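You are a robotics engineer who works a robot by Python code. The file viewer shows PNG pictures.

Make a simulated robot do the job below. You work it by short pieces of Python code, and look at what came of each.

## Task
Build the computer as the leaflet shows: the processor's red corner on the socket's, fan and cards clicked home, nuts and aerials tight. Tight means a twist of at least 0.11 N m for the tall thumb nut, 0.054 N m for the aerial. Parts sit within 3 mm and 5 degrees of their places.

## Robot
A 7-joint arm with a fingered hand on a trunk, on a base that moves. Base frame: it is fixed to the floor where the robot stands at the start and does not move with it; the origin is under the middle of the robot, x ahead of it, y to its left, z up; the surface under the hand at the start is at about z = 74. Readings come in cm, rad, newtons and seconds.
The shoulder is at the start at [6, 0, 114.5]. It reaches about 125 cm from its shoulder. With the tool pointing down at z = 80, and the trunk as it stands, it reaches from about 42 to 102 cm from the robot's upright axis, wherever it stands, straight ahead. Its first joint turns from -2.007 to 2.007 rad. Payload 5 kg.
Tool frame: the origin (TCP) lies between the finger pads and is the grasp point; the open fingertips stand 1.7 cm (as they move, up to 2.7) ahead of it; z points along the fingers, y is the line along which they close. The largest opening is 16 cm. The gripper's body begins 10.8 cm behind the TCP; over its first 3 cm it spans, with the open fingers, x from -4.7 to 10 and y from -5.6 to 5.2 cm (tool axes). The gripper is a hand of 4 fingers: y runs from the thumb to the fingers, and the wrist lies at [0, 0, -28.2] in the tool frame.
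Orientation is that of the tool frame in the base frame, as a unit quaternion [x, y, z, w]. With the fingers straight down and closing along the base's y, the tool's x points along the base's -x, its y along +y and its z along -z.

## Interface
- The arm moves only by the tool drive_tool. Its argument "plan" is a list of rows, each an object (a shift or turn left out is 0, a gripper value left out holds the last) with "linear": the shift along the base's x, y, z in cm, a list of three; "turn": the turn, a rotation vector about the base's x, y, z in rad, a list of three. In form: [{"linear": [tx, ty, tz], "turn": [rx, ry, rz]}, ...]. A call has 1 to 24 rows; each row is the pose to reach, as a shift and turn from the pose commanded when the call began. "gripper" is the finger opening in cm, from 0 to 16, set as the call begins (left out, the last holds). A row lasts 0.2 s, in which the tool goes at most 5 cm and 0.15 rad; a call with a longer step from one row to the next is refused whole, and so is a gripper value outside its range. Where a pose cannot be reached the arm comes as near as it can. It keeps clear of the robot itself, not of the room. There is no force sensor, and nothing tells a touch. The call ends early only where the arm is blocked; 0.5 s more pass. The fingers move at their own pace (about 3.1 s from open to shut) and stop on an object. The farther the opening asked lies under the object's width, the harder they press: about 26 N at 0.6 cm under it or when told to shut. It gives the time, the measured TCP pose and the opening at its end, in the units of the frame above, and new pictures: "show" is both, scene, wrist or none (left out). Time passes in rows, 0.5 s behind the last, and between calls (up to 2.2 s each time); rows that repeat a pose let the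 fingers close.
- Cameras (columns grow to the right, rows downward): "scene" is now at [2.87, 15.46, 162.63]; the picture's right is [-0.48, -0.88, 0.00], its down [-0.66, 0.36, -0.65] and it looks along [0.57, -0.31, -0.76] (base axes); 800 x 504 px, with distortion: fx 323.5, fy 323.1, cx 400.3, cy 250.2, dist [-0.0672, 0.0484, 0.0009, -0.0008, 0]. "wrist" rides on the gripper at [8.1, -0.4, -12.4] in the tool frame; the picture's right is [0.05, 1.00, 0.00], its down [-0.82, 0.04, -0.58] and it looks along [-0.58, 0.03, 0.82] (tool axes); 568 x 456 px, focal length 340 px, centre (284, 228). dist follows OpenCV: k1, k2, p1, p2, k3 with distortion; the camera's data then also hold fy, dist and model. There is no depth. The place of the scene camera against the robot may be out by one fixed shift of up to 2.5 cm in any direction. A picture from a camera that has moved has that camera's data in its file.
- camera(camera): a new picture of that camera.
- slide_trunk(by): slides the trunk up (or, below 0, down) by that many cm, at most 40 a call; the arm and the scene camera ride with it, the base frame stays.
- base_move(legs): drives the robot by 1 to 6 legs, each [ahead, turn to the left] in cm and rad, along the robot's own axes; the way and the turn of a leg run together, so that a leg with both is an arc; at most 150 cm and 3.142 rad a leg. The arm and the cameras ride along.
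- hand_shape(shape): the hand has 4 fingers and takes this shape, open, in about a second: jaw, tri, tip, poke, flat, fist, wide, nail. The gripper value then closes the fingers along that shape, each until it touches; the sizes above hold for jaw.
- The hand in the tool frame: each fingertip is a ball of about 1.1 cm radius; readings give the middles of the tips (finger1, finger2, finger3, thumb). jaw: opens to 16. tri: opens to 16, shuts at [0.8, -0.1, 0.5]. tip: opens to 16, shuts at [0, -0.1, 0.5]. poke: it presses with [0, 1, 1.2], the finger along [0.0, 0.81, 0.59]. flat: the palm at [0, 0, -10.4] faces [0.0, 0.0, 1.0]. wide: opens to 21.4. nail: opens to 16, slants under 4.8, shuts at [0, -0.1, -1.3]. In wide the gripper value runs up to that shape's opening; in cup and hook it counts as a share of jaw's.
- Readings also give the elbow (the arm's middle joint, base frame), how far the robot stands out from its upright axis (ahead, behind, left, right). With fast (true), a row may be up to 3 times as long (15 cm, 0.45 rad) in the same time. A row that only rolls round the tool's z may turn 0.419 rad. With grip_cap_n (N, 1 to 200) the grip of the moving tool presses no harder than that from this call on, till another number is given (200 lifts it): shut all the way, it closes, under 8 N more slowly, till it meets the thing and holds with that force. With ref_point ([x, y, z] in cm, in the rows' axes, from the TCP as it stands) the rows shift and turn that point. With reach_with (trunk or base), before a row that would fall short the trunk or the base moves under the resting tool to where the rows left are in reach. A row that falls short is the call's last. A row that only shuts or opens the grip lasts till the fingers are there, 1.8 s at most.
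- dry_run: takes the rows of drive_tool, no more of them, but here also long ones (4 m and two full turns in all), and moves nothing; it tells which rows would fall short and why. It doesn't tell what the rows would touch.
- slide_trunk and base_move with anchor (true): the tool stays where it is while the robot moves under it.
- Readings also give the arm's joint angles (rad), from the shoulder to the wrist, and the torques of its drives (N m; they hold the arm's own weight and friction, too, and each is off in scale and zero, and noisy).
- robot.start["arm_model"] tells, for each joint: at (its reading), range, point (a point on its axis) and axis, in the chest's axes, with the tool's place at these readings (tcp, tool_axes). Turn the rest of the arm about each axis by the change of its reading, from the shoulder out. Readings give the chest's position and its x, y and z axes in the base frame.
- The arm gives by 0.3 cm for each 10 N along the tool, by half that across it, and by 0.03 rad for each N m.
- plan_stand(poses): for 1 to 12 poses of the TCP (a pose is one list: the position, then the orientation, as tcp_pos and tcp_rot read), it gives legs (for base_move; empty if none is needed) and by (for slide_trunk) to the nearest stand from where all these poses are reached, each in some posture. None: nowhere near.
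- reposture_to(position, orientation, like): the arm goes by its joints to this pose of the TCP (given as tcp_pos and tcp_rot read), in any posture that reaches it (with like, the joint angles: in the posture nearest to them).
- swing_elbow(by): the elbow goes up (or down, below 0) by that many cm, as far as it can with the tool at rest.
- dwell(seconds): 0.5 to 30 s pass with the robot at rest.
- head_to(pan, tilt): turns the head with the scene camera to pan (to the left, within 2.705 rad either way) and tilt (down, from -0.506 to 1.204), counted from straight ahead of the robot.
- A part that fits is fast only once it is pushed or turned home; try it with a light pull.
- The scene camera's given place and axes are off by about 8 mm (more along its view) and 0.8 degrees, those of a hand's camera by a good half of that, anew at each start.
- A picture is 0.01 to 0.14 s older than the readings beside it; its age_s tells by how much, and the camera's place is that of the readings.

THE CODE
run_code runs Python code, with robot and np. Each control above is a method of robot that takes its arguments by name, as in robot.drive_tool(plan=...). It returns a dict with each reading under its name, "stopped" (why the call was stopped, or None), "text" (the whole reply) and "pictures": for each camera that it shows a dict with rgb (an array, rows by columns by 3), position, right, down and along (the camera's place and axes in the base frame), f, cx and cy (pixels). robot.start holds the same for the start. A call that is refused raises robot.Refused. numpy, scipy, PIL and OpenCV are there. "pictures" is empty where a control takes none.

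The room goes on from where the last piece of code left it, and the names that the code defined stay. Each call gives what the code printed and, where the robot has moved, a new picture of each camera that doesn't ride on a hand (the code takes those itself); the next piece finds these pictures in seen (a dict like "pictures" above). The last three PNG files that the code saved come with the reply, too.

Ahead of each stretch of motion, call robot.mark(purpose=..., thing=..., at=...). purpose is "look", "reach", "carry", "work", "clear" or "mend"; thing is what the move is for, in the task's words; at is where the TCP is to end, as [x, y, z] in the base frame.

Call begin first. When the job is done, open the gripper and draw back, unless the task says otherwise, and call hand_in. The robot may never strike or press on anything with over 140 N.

Request:
begin()

```text
The code runs in /workdir/runs/start0.
t: 0.0
tcp_pos: [57.38, -28.14, 101.98]
tcp_rot: [0.0, 1.0, 0.0, 0.001]
finger_gap: 15.99
shape: jaw
fingertips: [[3.03, 8.94, 0.57], [-0.05, 9.01, 0.66], [-3.02, 8.96, 0.69], [0.01, -9.24, 0.36]]
joint angles: [0.855, 0.41, 0.431, 1.963, -0.232, 0.813, -1.866]
joint torques: [0.43, -23.41, 3.66, -16.24, -0.2, -0.48, 0.17]
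elbow: [22.91, -16.52, 158.68]
trunk travel left (down, up): [-50.0, 49.0]
robot x, y, heading: [-0.03, 0.14, 0.003]
stands out: [63.8, 31.0, 35.0, 38.9]
chest position: [0.11, 0.05, 114.46]
chest axes: [[1.0, 0.0, -0.0001], [0.0, 1.0, 0.0001], [0.0001, -0.0001, 1.0]]
head pan, tilt: [-0.501, 0.859]
at 0 s; pictures: scene
```

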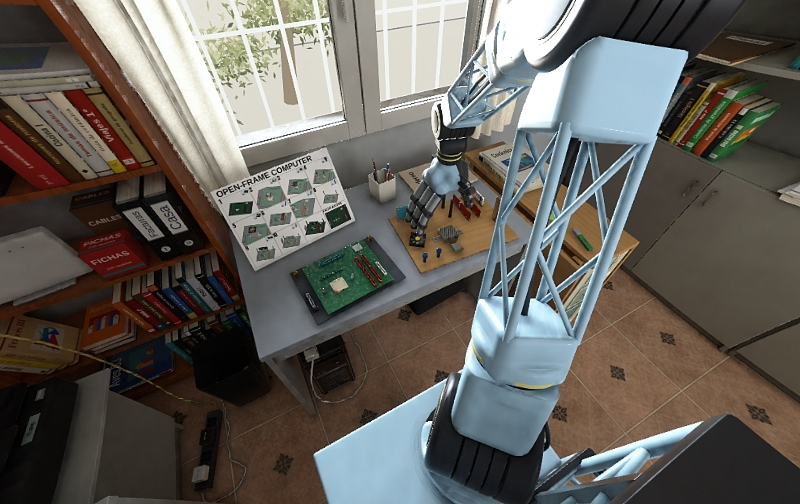

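```python
import numpy as np, cv2, json
from PIL import Image
print({k:(v if k!='pictures' else None) for k,v in robot.start.items()})
s=robot.camera(camera='scene'); w=robot.camera(camera='wrist')
print(s.keys()); 
ps=s['pictures']['scene']; pw=w['pictures']['wrist']
print({k:v for k,v in ps.items() if k!='rgb'});print({k:v for k,v in pw.items() if k!='rgb'})
Image.fromarray(pw['rgb']).resize((1136,912),Image.LANCZOS).save('w.png')
Image.fromarray(ps['rgb']).crop((200,130,380,280)).resize((1080,900),Image.LANCZOS).save('a.png')
Image.fromarray(ps['rgb']).crop((280,150,540,330)).resize((1300,900),Image.LANCZOS).save('b.png')
```

```text
{'stopped': None, 'text': 't: 0.0\ntcp_pos: [57.38, -28.14, 101.98]\ntcp_rot: [0.0, 1.0, 0.0, 0.001]\nfinger_gap: 15.99\nshape: jaw\nfingertips: [[3.03, 8.94, 0.57], [-0.05, 9.01, 0.66], [-3.02, 8.96, 0.69], [0.01, -9.24, 0.36]]\njoint angles: [0.855, 0.41, 0.431, 1.963, -0.232, 0.813, -1.866]\njoint torques: [0.43, -23.41, 3.66, -16.24, -0.2, -0.48, 0.17]\nelbow: [22.91, -16.52, 158.68]\ntrunk travel left (down, up): [-50.0, 49.0]\nrobot x, y, heading: [-0.03, 0.14, 0.003]\nstands out: [63.8, 31.0, 35.0, 38.9]\nchest position: [0.11, 0.05, 114.46]\nchest axes: [[1.0, 0.0, -0.0001], [0.0, 1.0, 0.0001], [0.0001, -0.0001, 1.0]]\nhead pan, tilt: [-0.501, 0.859]', 't': 0.0, 'tcp_pos': [57.38, -28.14, 101.98], 'tcp_rot': [0.0, 1.0, 0.0, 0.001], 'finger_gap': 15.99, 'shape': 'jaw', 'fingertips': [[3.03, 8.94, 0.57], [-0.05, 9.01, 0.66], [-3.02, 8.96, 0.69], [0.01, -9.24, 0.36]], 'joint angles': [0.855, 0.41, 0.431, 1.963, -0.232, 0.813, -1.866], 'joint torques': [0.43, -23.41, 3.66, -16.24, -0.2, -0.48, 0.17], 'elbow': [22.91, -16.52, 158.68], 'trunk travel left (down, up)': [-50.0, 49.0], 'robot x, y, heading': [-0.03, 0.14, 0.003], 'stands out':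 [63.8, 31.0, 35.0, 38.9], 'chest position': [0.11, 0.05, 114.46], 'chest axes': [[1.0, 0.0, -0.0001], [0.0, 1.0, 0.0001], [0.0001, -0.0001, 1.0]], 'head pan, tilt': [-0.501, 0.859], 'pictures': None, 'arm_model': {'at': [0.85434, 0.41068, 0.4311, 1.96419, -0.23143, 0.81402, -1.86576], 'range': [[-1.95477, 1.95477], [-0.31416, 2.70526], [-2.56563, 2.56563], [0.03491, 2.56563], [-2.86234, 2.86234], [-2.00713, 2.00713], [-3.00197, 3.00197]], 'point': [[5.99, 0.01, -9.99], [5.99, 0.01, 0.01], [9.92, -4.5, 13.74], [22.8, -16.55, 44.21], [35.54, -21.46, 37.15], [57.34, -28.08, 15.64], [57.34, -28.08, 8.64]], 'axis': [[0.0001, -0.0001, -1.0], [0.7541, 0.6567, 0.0], [0.2622, -0.3011, 0.9169], [0.4336, 0.8855, 0.1668], [0.6958, -0.2114, -0.6865], [0.2907, 0.9568, 0.0], [0.0001, 0.0, -1.0]], 'slides': [False, False, False, False, False, False, False], 'tcp': [57.34, -28.08, -12.54], 'tool_axes': [[-1.0, 0.0, -0.0001], [0.0, 1.0, 0.0], [0.0001, 0.0, -1.0]]}}
dict_keys(['stopped', 'text', 'taken', 'pictures'])
{'position': array([  2.87,  15.46, 162.63]), 'right': array([-0.4804, -0.8771,  0.    ]), 'down': array([-0.6639,  0.3637, -0.6534]), 'along': array([ 0.5731, -0.3139, -0.757 ]), 'f': 323.5, 'cx': 400.3, 'cy': 250.2, 'fy': 323.1, 'dist': array([-0.0672,  0.0484,  0.0009, -0.0008,  0.    ]), 'model': 'radial', 'age_s': 0.03}
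{'position': array([ 49.32, -28.46, 114.41]), 'right': array([-5.200e-02,  9.987e-01,  8.000e-04]), 'down': array([0.8159, 0.042 , 0.5767]), 'along': array([ 0.5758,  0.0306, -0.817 ]), 'f': 340.1, 'cx': 284.0, 'cy': 228.0, 'age_s': 0.017}
at 0 s; pictures: w.png, a.png, b.png
```

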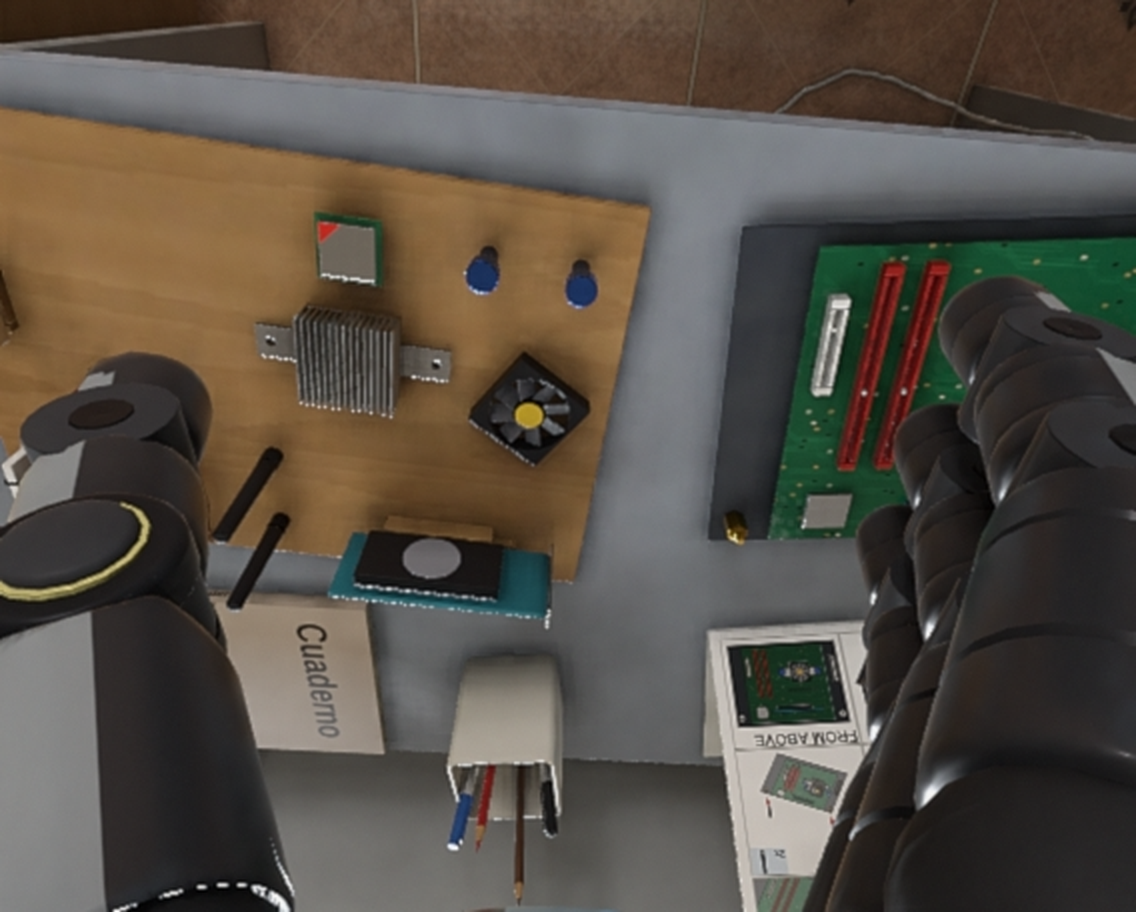

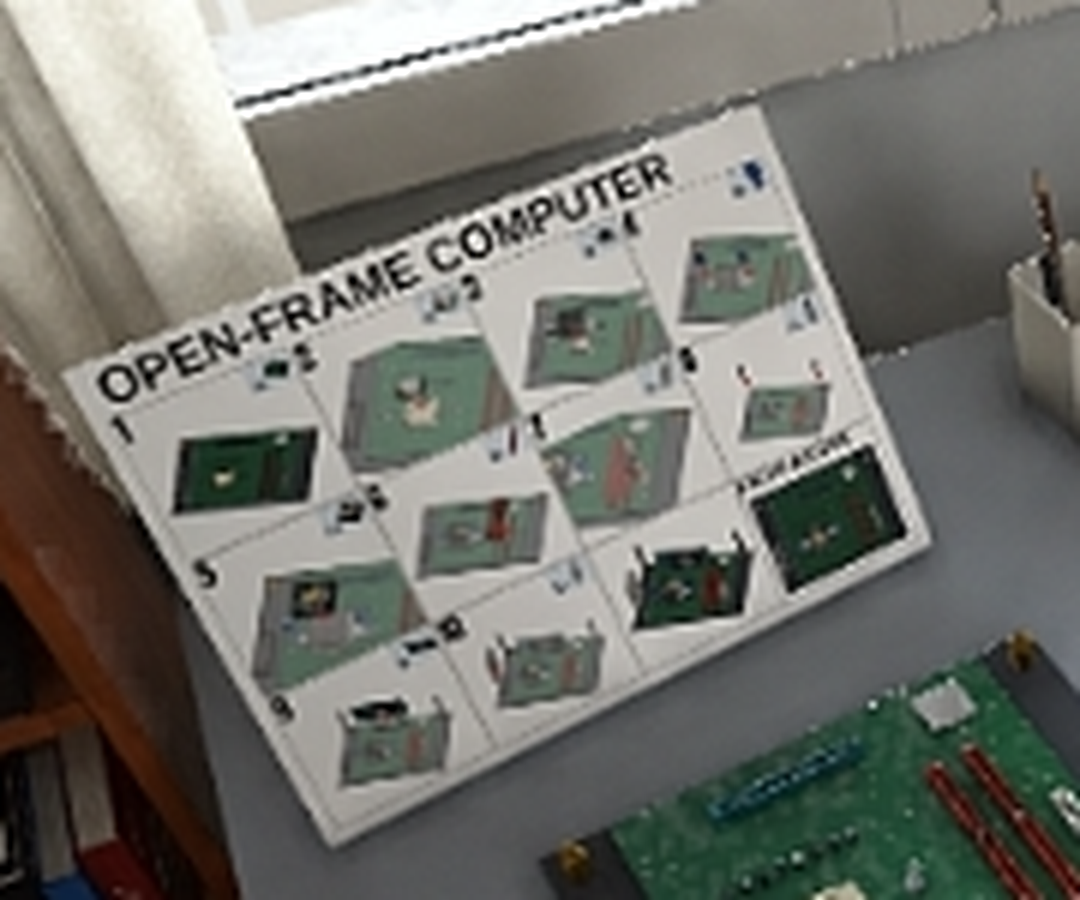

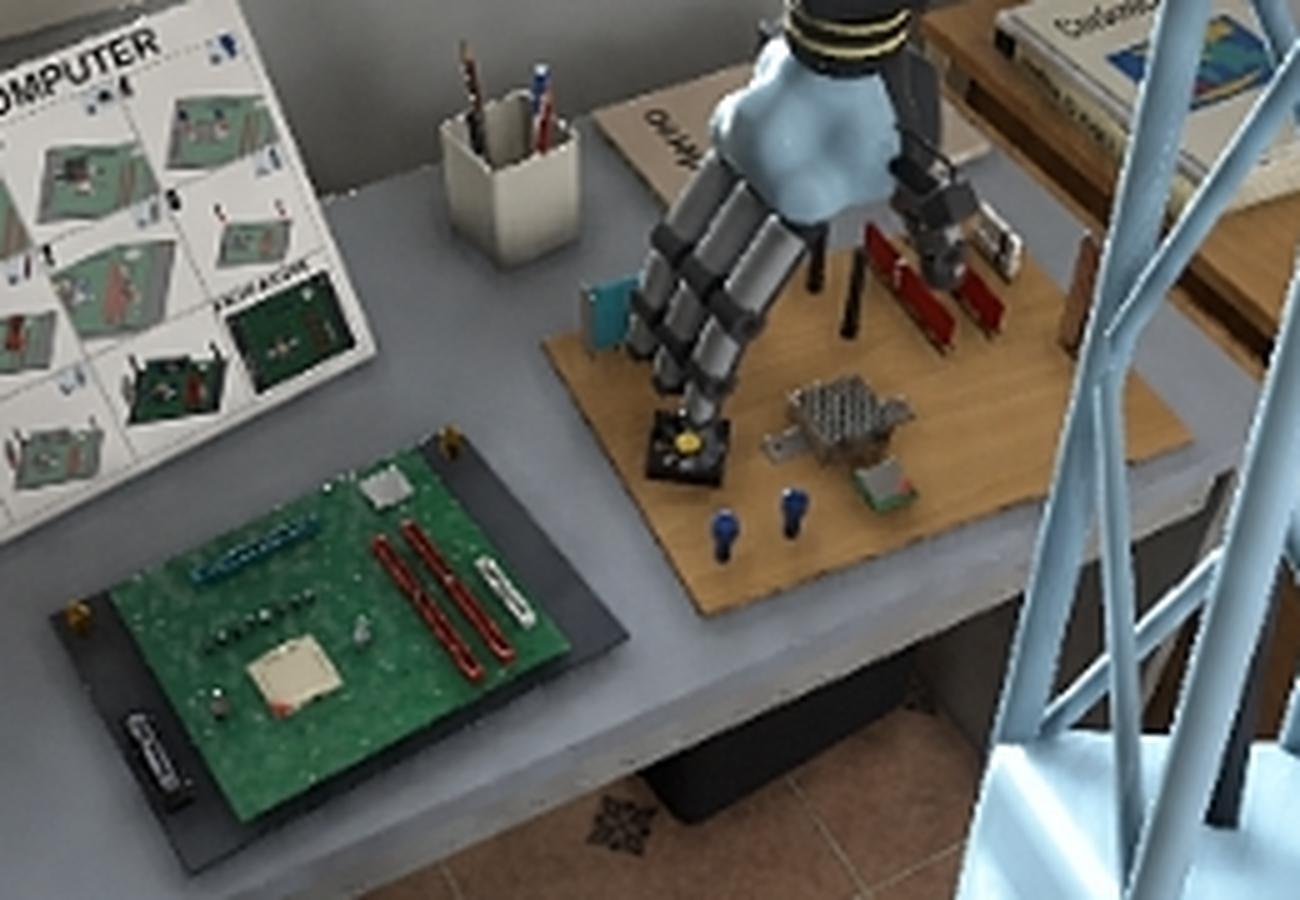

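```python
from scipy.spatial.transform import Rotation as Rot
import pickle, os
np.set_printoptions(precision=3,suppress=True)
PICS={}
def camR(p): return np.stack([np.array(p['right']),np.array(p['down']),np.array(p['along'])],1)
def Kof(p): return np.array([[p['f'],0,p['cx']],[0,p.get('fy',p['f']),p['cy']],[0,0,1.]])
def ray(p,uv):
    uv=np.array(uv,float).reshape(1,1,2)
    d=np.array(p.get('dist',np.zeros(5)),float)
    x=cv2.undistortPoints(uv,Kof(p),d).ravel()
    v=camR(p)@np.array([x[0],x[1],1]); return np.array(p['position'],float),v/np.linalg.norm(v)
def onz(p,uv,z):
    o,v=ray(p,uv); return o+v*(z-o[2])/v[2]
def proj(p,X):
    X=np.atleast_2d(np.array(X,float)); c=(X-p['position'])@camR(p)
    d=np.array(p.get('dist',np.zeros(5)),float)
    uv,_=cv2.projectPoints(c,np.zeros(3),np.zeros(3),Kof(p),d); return uv.reshape(-1,2)
def tri(obs):
    A=np.zeros((3,3));b=np.zeros(3);rs=[]
    for p,uv in obs:
        o,v=ray(p,uv);M=np.eye(3)-np.outer(v,v);A+=M;b+=M@o;rs.append((o,M))
    X=np.linalg.solve(A,b); return X,[float(np.linalg.norm(M@(X-o))) for o,M in rs]
from PIL import ImageDraw
def crop(p,box,k,name,grid=10,marks=None,gain=1.0,gamma=1.0):
    x0,y0,x1,y1=box
    a=p['rgb'].astype(float)/255
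    a=(np.clip(a*gain,0,1)**gamma*255).astype(np.uint8)
    im=Image.fromarray(a).crop(box).resize((int((x1-x0)*k),int((y1-y0)*k)),Image.BICUBIC)
    d=ImageDraw.Draw(im)
    if grid:
        for x in range((x0//grid+1)*grid,x1,grid):
            X=(x+0.5-x0)*k; d.line([X,0,X,8],fill=(255,255,0)); d.text((X+2,8),str(x),fill=(255,255,0))
        for y in range((y0//grid+1)*grid,y1,grid):
            Y=(y+0.5-y0)*k; d.line([0,Y,8,Y],fill=(255,255,0)); d.text((10,Y-5),str(y),fill=(255,255,0))
    if marks is not None:
        for u,v in marks:
            X=(u+0.5-x0)*k;Y=(v+0.5-y0)*k
            d.line([X-5,Y,X+5,Y],fill=(255,0,255));d.line([X,Y-5,X,Y+5],fill=(255,0,255))
    im.save(name)
PICS['s0']=ps;PICS['w0']=pw
for n,uv in dict(leafL=(255.5,270.5),leafR=(355,220),b1=(290,272.5),b2=(372,236),b3=(405.5,277),b4=(318,324.5),t1=(388.5,219),t2=(421,273),t3=(518,238)).items():
    print(n,onz(ps,uv,74.3))
for n,a,b in [('fanhub',(417.4,238.3),(264,207.5)),('nut1',(425,254),(290.5,144)),('nut2',(439,249.5),(241,136.5)),('trayc',(421,273),(324.5,104)),('leafR',(355,220),(353.5,315)),('post',(370,237),(367.5,264))]:
    print(n,tri([(ps,a),(pw,b)]))
```

```text
leafL [85.67  27.185 74.3  ]
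leafR [ 92.072 -13.096  74.3  ]
b1 [79.044 16.821 74.3  ]
b2 [ 81.022 -15.242  74.3  ]
b3 [ 58.434 -16.97   74.3  ]
b4 [55.632 14.95  74.3  ]
t1 [ 86.23  -24.901  74.3  ]
t2 [ 57.363 -22.416  74.3  ]
t3 [ 53.799 -62.959  74.3  ]
fanhub (array([ 73.958, -30.194,  73.05 ]), [0.9548333070308782, 0.9548333070308852])
nut1 (array([ 63.763, -27.201,  75.595]), [0.693449170554485, 0.6934491705544823])
nut2 (array([ 63.621, -33.147,  74.679]), [0.5953983084987625, 0.5953983084987771])
trayc (array([ 59.953, -23.309,  71.45 ]), [0.8440682270083983, 0.8440682270084159])
leafR (array([ 94.342, -13.731,  73.815]), [1.2666070308755455, 1.2666070308755522])
post (array([ 81.502, -14.246,  75.284]), [1.090569882162868, 1.090569882162892])
at 0 s; pictures: none, as the robot has not moved
```

```python
uv=np.array([(210.3,192),(326,147),(355,219.5),(255.3,270.3)],float)
from scipy.optimize import least_squares
def f(x):
    c=x[:3];R=Rot.from_euler('zy',[0,0]).as_matrix()
    yaw,tilt,W,H=x[3:7]
    u=np.array([np.sin(yaw),-np.cos(yaw),0]); n=np.array([np.cos(yaw),np.sin(yaw),0]); v=n*np.cos(tilt)+np.array([0,0,np.sin(tilt)])
    P=np.array([c-u*W/2+v*H,c+u*W/2+v*H,c+u*W/2,c-u*W/2])
    f.P=P
    return np.r_[(proj(ps,P)-uv).ravel(),(c[2]-74.3)*10]
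r=least_squares(f,[89,7,74.3,0.1,0.8,42,30]);print(r.x,r.fun);print(f.P)
crop(ps,(380,170,540,290),7,'a.png')
crop(ps,(280,220,420,335),8,'b.png')
```

```text
[89.056  7.039 74.3    0.161  1.047 41.038 29.154] [ 0.205 -0.008 -0.049 -0.1   -0.004 -0.031 -0.177  0.132 -0.   ]
[[100.148  29.631  99.549]
 [106.734 -10.875  99.549]
 [ 92.349 -13.214  74.3  ]
 [ 85.763  27.292  74.3  ]]
at 0 s; pictures: a.png, b.png
```

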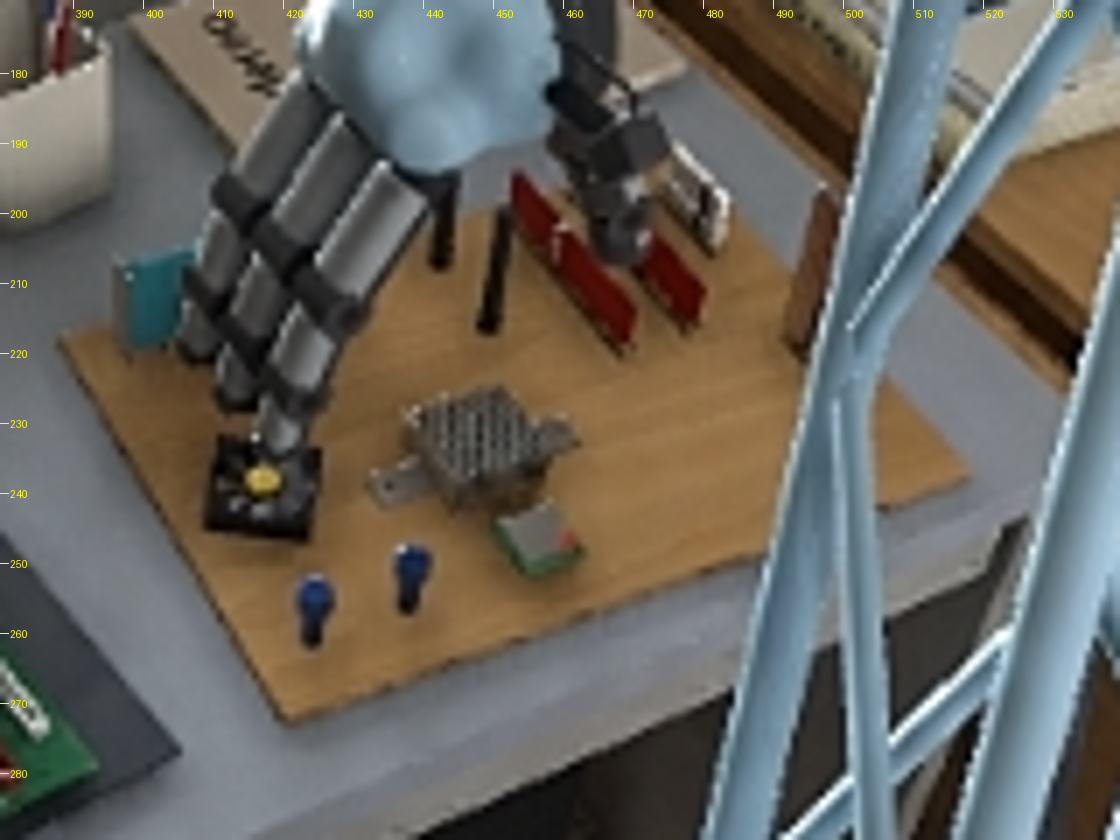

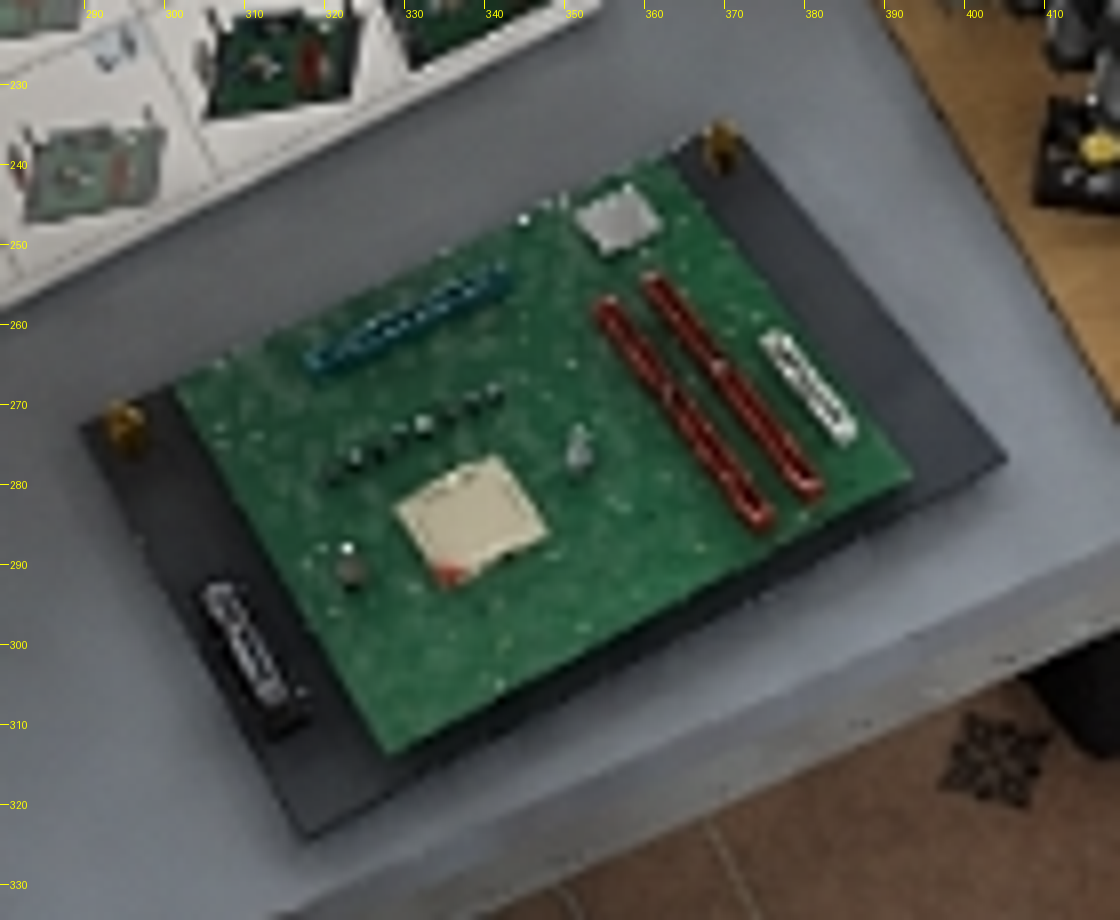

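```python
from scipy.spatial.transform import Slerp
R0=Rot.from_quat([0,1,0,0])
CMD={'p':np.array([57.34,-28.08,101.92]),'R':R0}
LOG=[]
def Rz(d): return Rot.from_euler('z',d,degrees=True)
def Ry(d): return Rot.from_euler('y',d,degrees=True)
def Rx(d): return Rot.from_euler('x',d,degrees=True)
def ori(yaw,pitch=0,roll=0): return Rz(yaw)*Ry(-pitch)*Rx(roll)*R0   # pitch>0: fingers lean forward (away from the camera side)
def brief(r):
    R=Rot.from_quat(r['tcp_rot']); e=(R*CMD['R'].inv()).as_rotvec()
    print('t',r['t'],'stop',r['stopped'],'tcp',r['tcp_pos'],'err',np.round(np.array(r['tcp_pos'])-CMD['p'],2),'rerr',np.round(e,3),'gap',r['finger_gap'],'\n  q',r['joint angles'],'tau',r['joint torques'])
def rows_for(poses):
    return [{'linear':[float(x) for x in (p-CMD['p'])],'turn':[float(x) for x in (R*CMD['R'].inv()).as_rotvec()]} for p,R in poses]
LAST={}
def send(poses,name=None,quiet=False,**kw):
    r=None
    for i in range(0,len(poses),24):
        ch=poses[i:i+24]
        k=dict(kw)
        if i+24>=len(poses): k['show']='wrist'
        if i>0: k.pop('gripper',None)
        r=robot.drive_tool(plan=rows_for(ch),**k)
        CMD['p']=np.array(ch[-1][0],float);CMD['R']=ch[-1][1]
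        LOG.append({k:v for k,v in r.items() if k!='pictures'}|{'cmd_p':CMD['p'].copy(),'cmd_q':CMD['R'].as_quat()})
        if r['stopped']:
            print('STOPPED',r['text']); break
    LAST.clear();LAST.update(r)
    if not quiet: brief(r)
    if name and 'wrist' in r['pictures']: keep(name,r)
    return r
def keep(name,r=None):
    if r is None or 'wrist' not in r['pictures']:
        p=robot.camera(camera='wrist')['pictures']['wrist']; r=r or LAST
    else: p=r['pictures']['wrist']
    p=dict(p);p['tcp']=np.array(r['tcp_pos']);p['q']=np.array(r['tcp_rot']);p['tips']=np.array(r['fingertips']);p['cmd_p']=CMD['p'].copy();p['cmd_q']=CMD['R'].as_quat();p['joints']=r['joint angles']
    PICS[name]=p; pickle.dump(p,open(f'pic_{name}.pkl','wb')); return p
def plan(wps,v=4.0,w=0.12,blend=3.0,ease=True,start=None):
    p0,Rs0=start if start is not None else (CMD['p'],CMD['R'])
    P=[np.array(p0,float)]+[np.array(p,float) for p,_ in wps]; Rs=[Rs0]+[R for _,R in wps]
    c=[max(np.linalg.norm(P[i+1]-P[i])/v,(Rs[i+1]*Rs[i].inv()).magnitude()/w,1e-3) for i in range(len(wps))]
    S=np.r_[0,np.cumsum(c)];T=S[-1]
    sl=Slerp(S,Rot.concatenate(Rs));P=np.array(P)
    def pos(s): return np.array([np.interp(s,S,P[:,k]) for k in range(3)])
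    ramp=min(1.5,T) if ease else 0
    n=max(1,int(np.ceil(T+ramp)))
    out=[]
    for i in range(1,n+1):
        t=i/n*(T+ramp)
        if ramp>0:
            s=t*t/(2*ramp) if t<ramp else (T-(T+ramp-t)**2/(2*ramp) if t>T else t-ramp/2)
        else: s=t
        s=min(max(s,0),T)
        h=min(blend/v,s,T-s)
        p=np.mean([pos(s+d) for d in np.linspace(-h,h,9)],0)
        out.append((p,sl(s)))
    out[-1]=(P[-1],Rs[-1])
    return out
def go(wps,name=None,v=4.0,w=0.12,blend=3.0,hold=0,**kw):
    ps_=plan(wps,v,w,blend); ps_+= [ps_[-1]]*hold
    return send(ps_,name,**kw)
def show(name,fn='w.png',k=2,rot=True,gamma=1.0):
    a=(( PICS[name]['rgb']/255.)**gamma*255).astype(np.uint8)
    im=Image.fromarray(a).resize((int(568*k),int(456*k)),Image.BICUBIC)
    (im.rotate(180) if rot else im).save(fn)
pw['tcp']=np.array(robot.start['tcp_pos']);pw['q']=np.array(robot.start['tcp_rot']);pw['tips']=np.array(robot.start['fingertips']);pw['cmd_p']=CMD['p'].copy();pw['cmd_q']=R0.as_quat()
print(robot.dry_run(plan=rows_for([(np.array([63,0,97.]),ori(4)),(np.array([84,7.5,95.]),ori(9,25))]))['text'])
robot.mark(purpose='look',thing='board and leaflet',at=[84,7.5,95])
r=go([([63,0,97],ori(4))],'w1')
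show('w1','w1.png')
r=go([([84,7.5,95],ori(9,25))],'w2')
show('w2','w2.png')
```

```text
every row is in reach
fingertips at the last pose, as now bent (base frame): [[80.2, 16.0, 93.1], [82.9, 16.4, 94.4], [85.6, 16.9, 95.7], [85.6, -1.6, 94.7]]
t 2.3 stop None tcp [63.04, -0.03, 97.11] err [ 0.04 -0.03  0.11] rerr [-0.006  0.002  0.   ] gap 15.99 
  q [0.38, 0.463, 0.463, 2.033, -0.316, 0.716, -1.36] tau [0.2, -23.72, 4.68, -14.61, -0.16, -0.6, 0.17]
t 4.4 stop None tcp [83.89, 7.38, 95.19] err [-0.11 -0.12  0.19] rerr [-0.002  0.001  0.   ] gap 15.99 
  q [0.162, 0.649, 0.33, 1.794, -0.513, 0.325, -1.215] tau [-0.4, -30.2, 4.77, -16.23, -0.31, -1.39, 0.23]
at 4 s; pictures: scene, w1.png, w2.png
```

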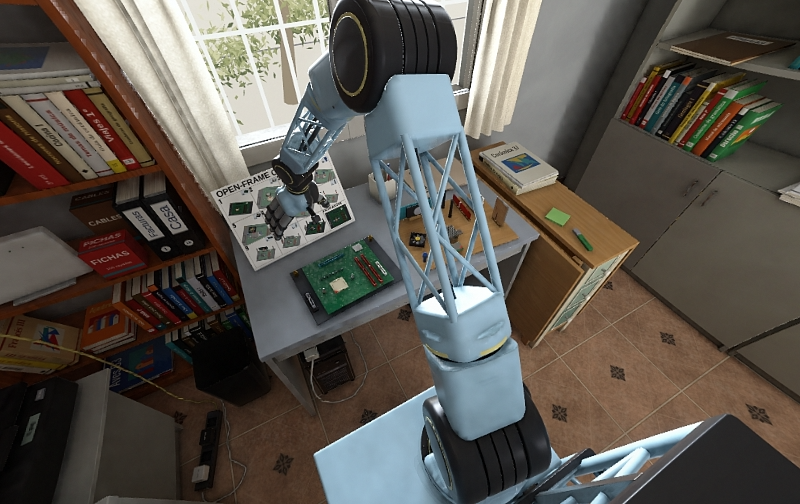

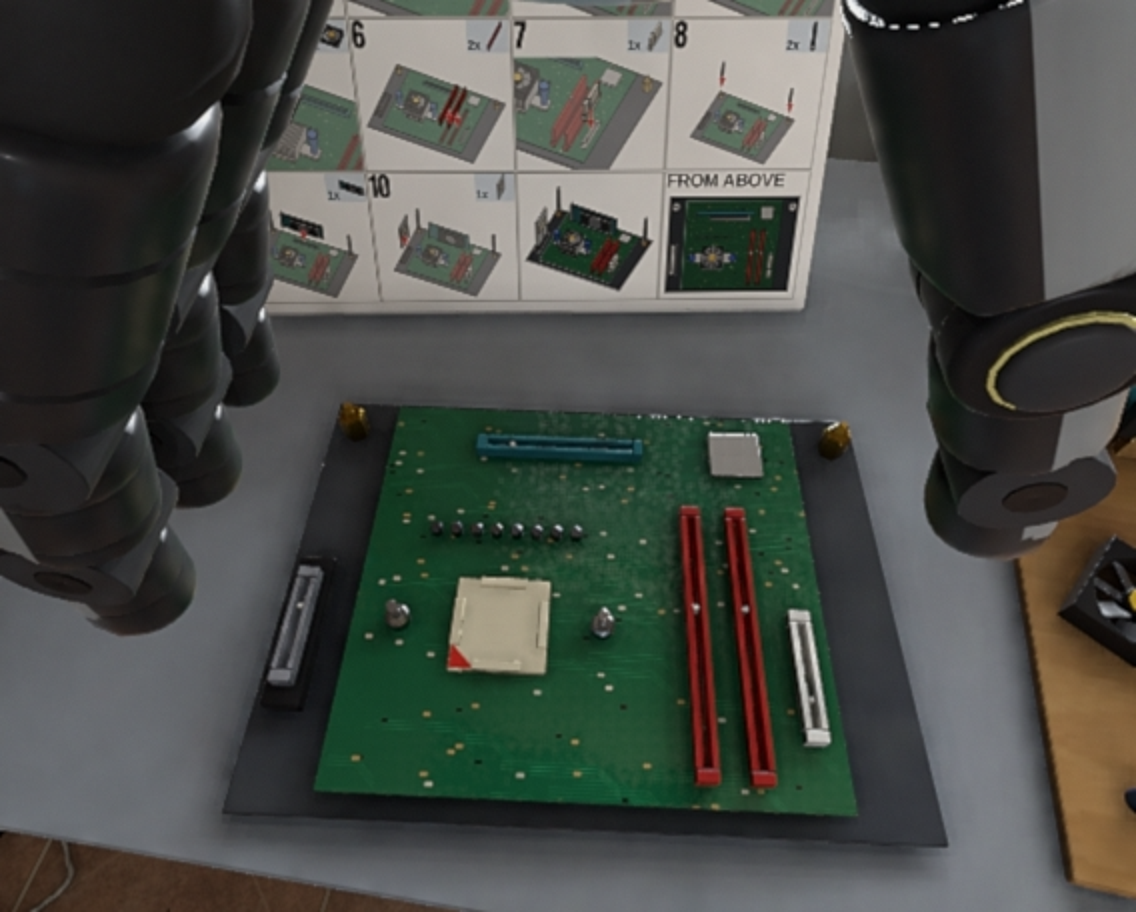

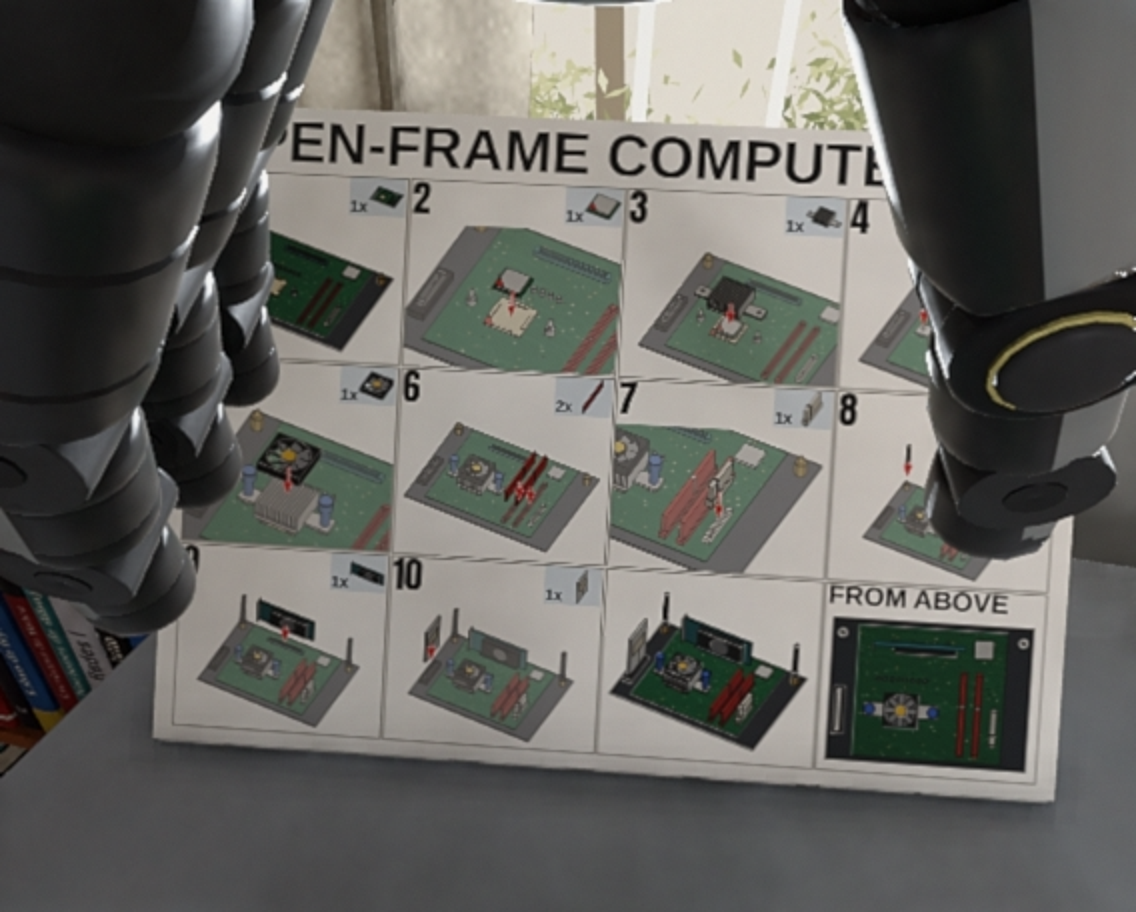

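```python
def rc(name,box,k,fn,gamma=1.0):
    a=((PICS[name]['rgb'][::-1,::-1]/255.)**gamma*255).astype(np.uint8)
    Image.fromarray(a).crop(box).resize((int((box[2]-box[0])*k),int((box[3]-box[1])*k)),Image.LANCZOS).save(fn)
rc('w2',(85,270,310,380),6,'a.png',0.8)
rc('w2',(295,275,530,400),6,'b.png',0.7)
rc('w2',(195,85,430,290),5,'c.png',0.8)
```

```text
at 4 s; pictures: a.png, b.png, c.png
```

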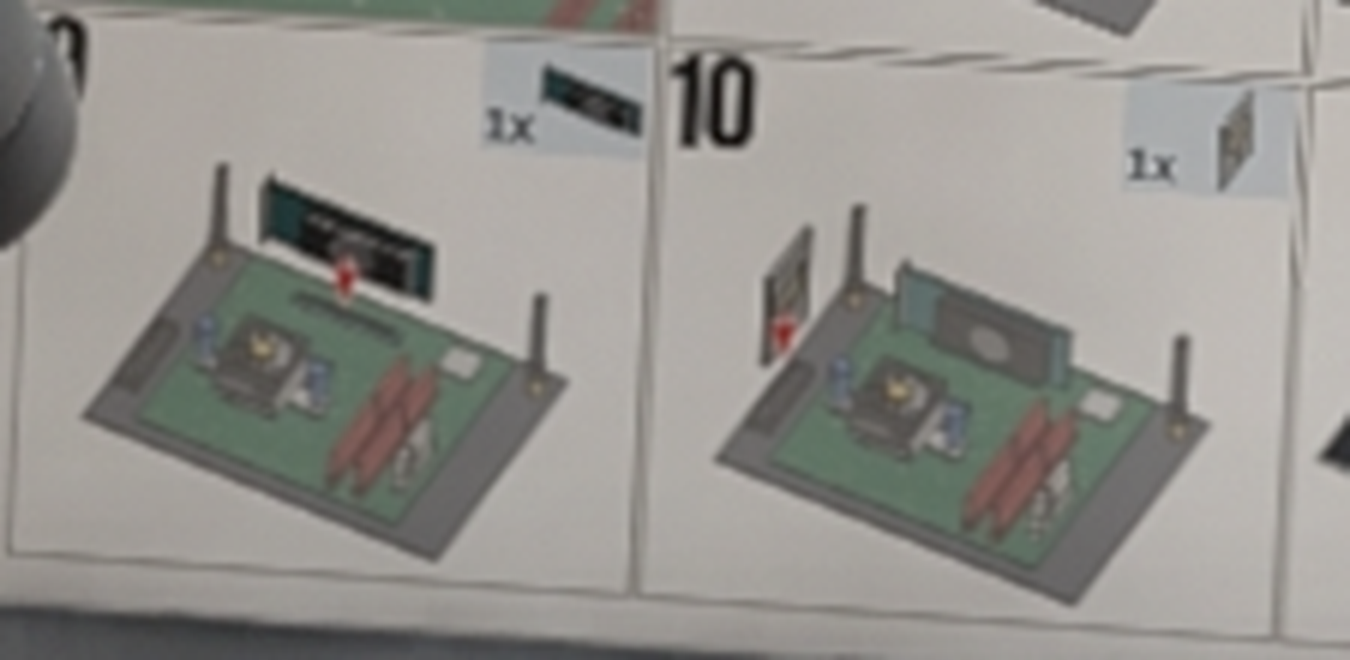

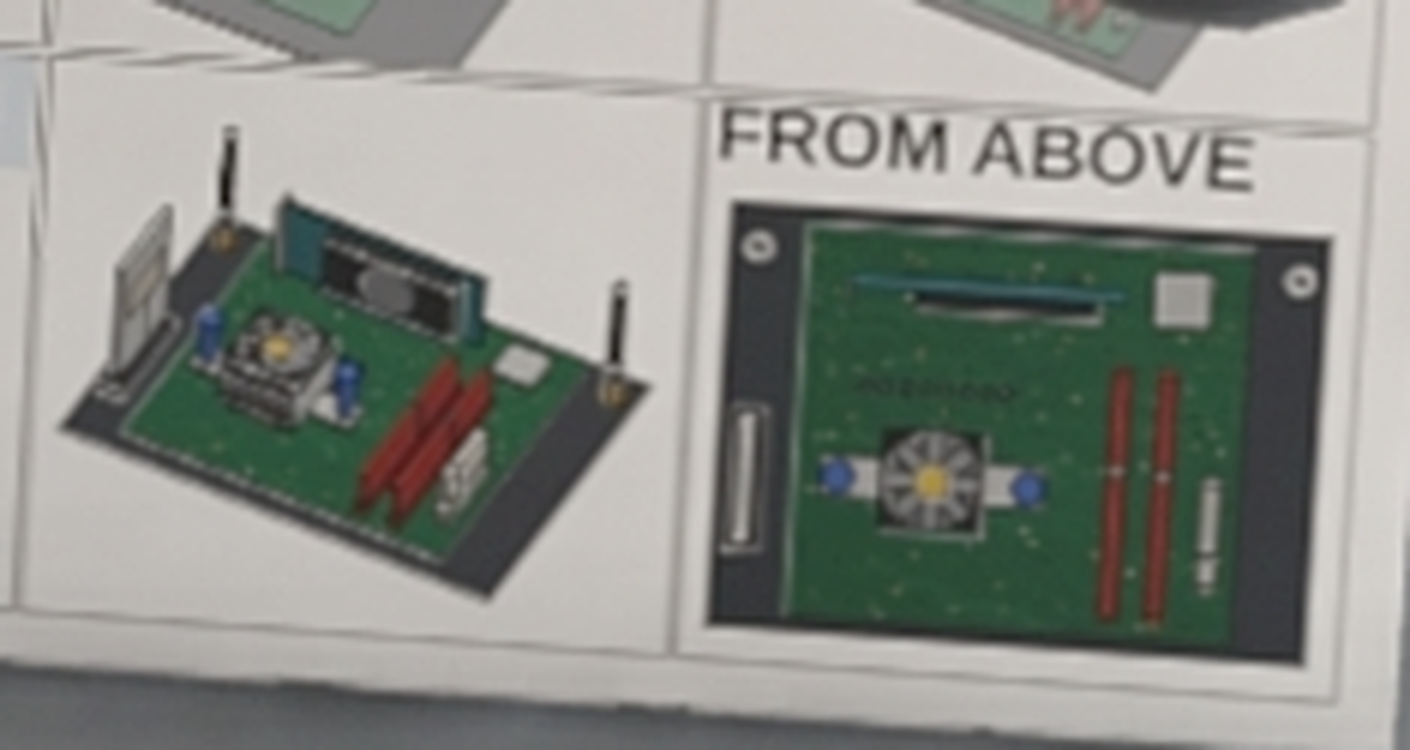

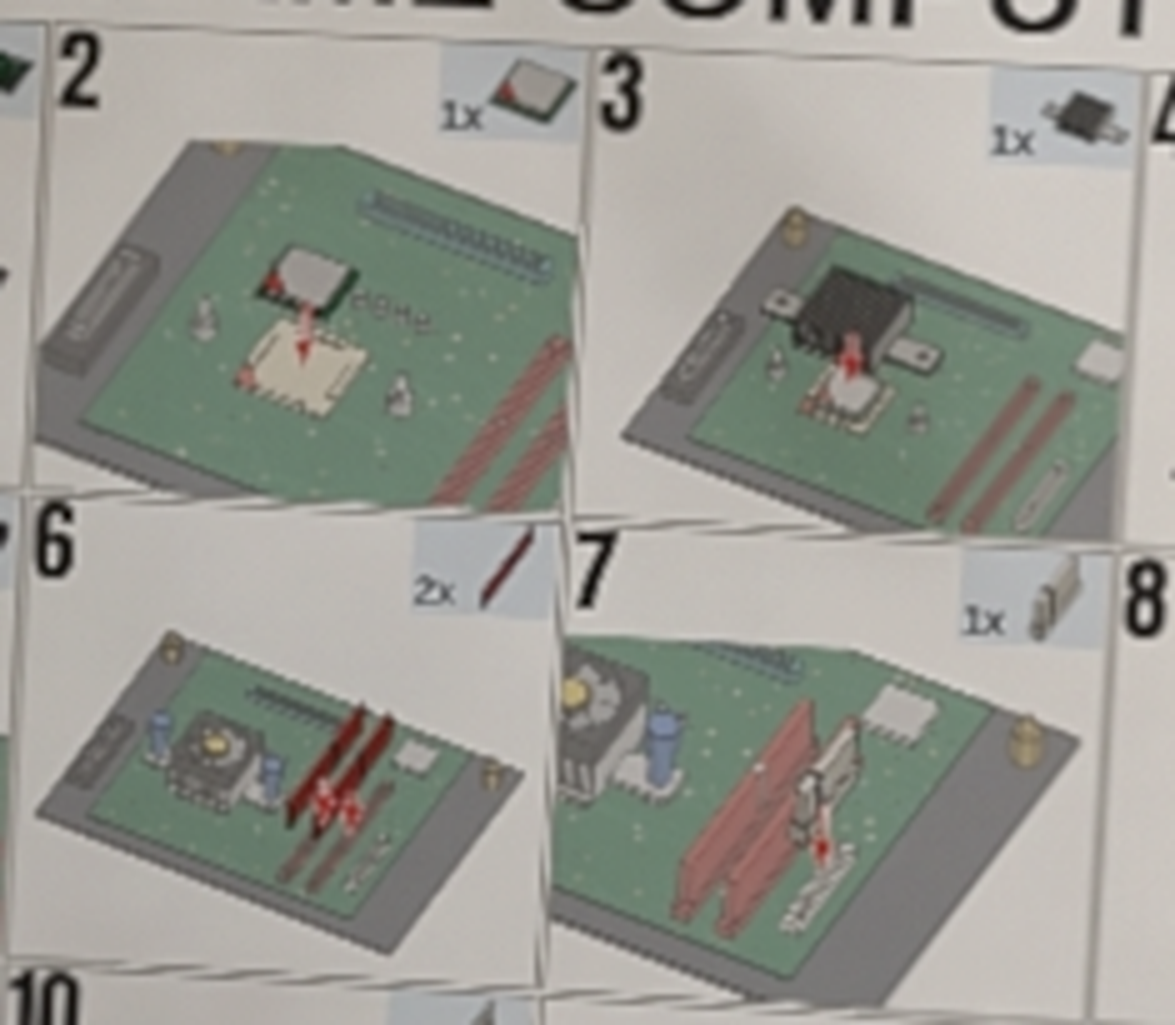

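```python
rc('w1',(110,190,330,370),6,'a.png',0.7)
rc('w1',(300,195,470,420),5,'b.png',0.7)
rc('w1',(130,0,420,160),5,'c.png',0.8)
```

```text
at 4 s; pictures: a.png, b.png, c.png
```

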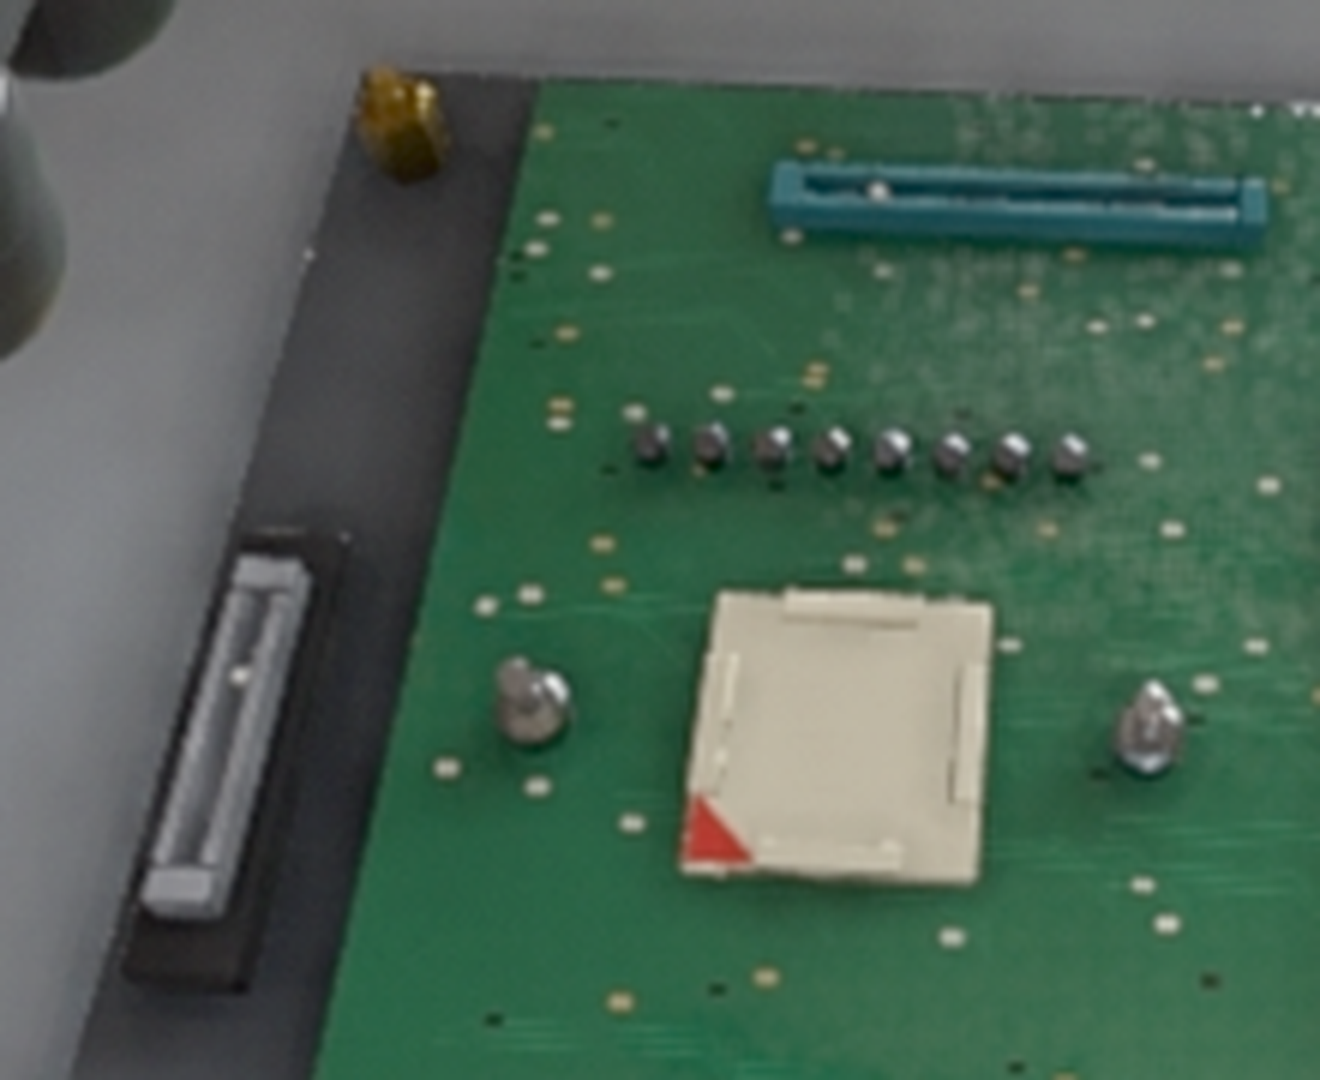

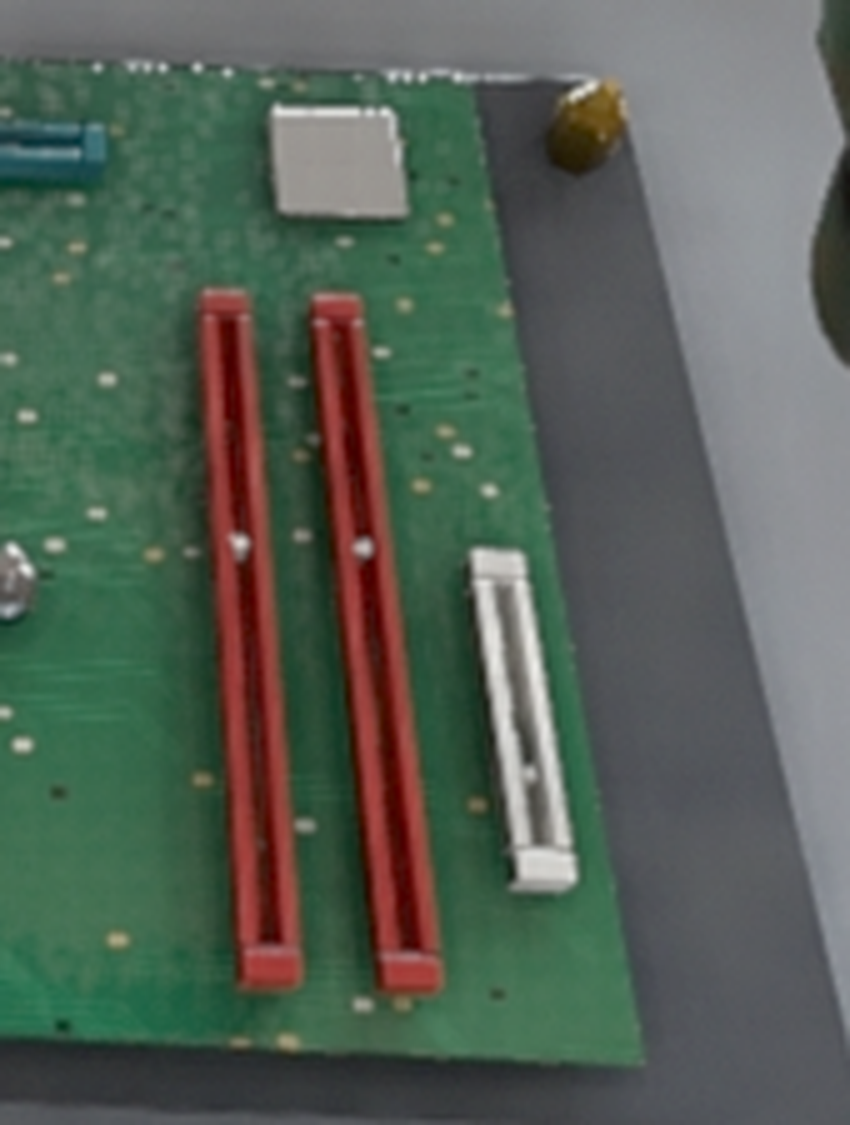

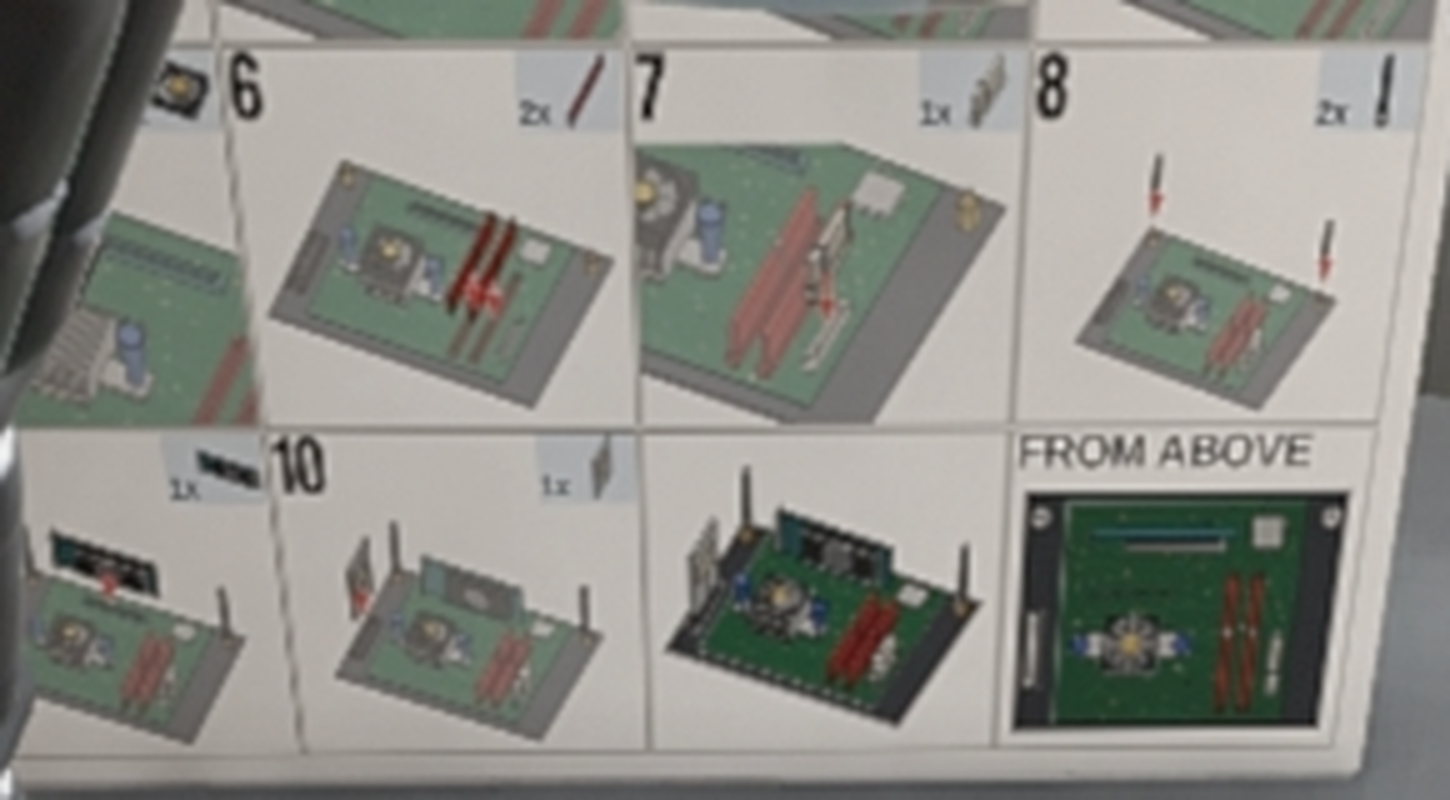

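```python
print(onz(pw,(174,125),75))
robot.mark(purpose='reach',thing='processor',at=[63,-41,75.5])
r=go([([62,-43,95],ori(-14))],'w3')
show('w3','w.png')
```

```text
[ 63.048 -40.583  75.   ]
t 8.0 stop None tcp [61.95, -43.01, 94.97] err [-0.05 -0.01 -0.03] rerr [ 0.001 -0.004  0.002] gap 15.99 
  q [0.939, 0.693, 0.4, 1.665, -0.333, 0.848, -1.726] tau [0.23, -31.04, 5.38, -16.08, -0.24, -0.61, 0.19]
at 8 s; pictures: scene, w.png
```

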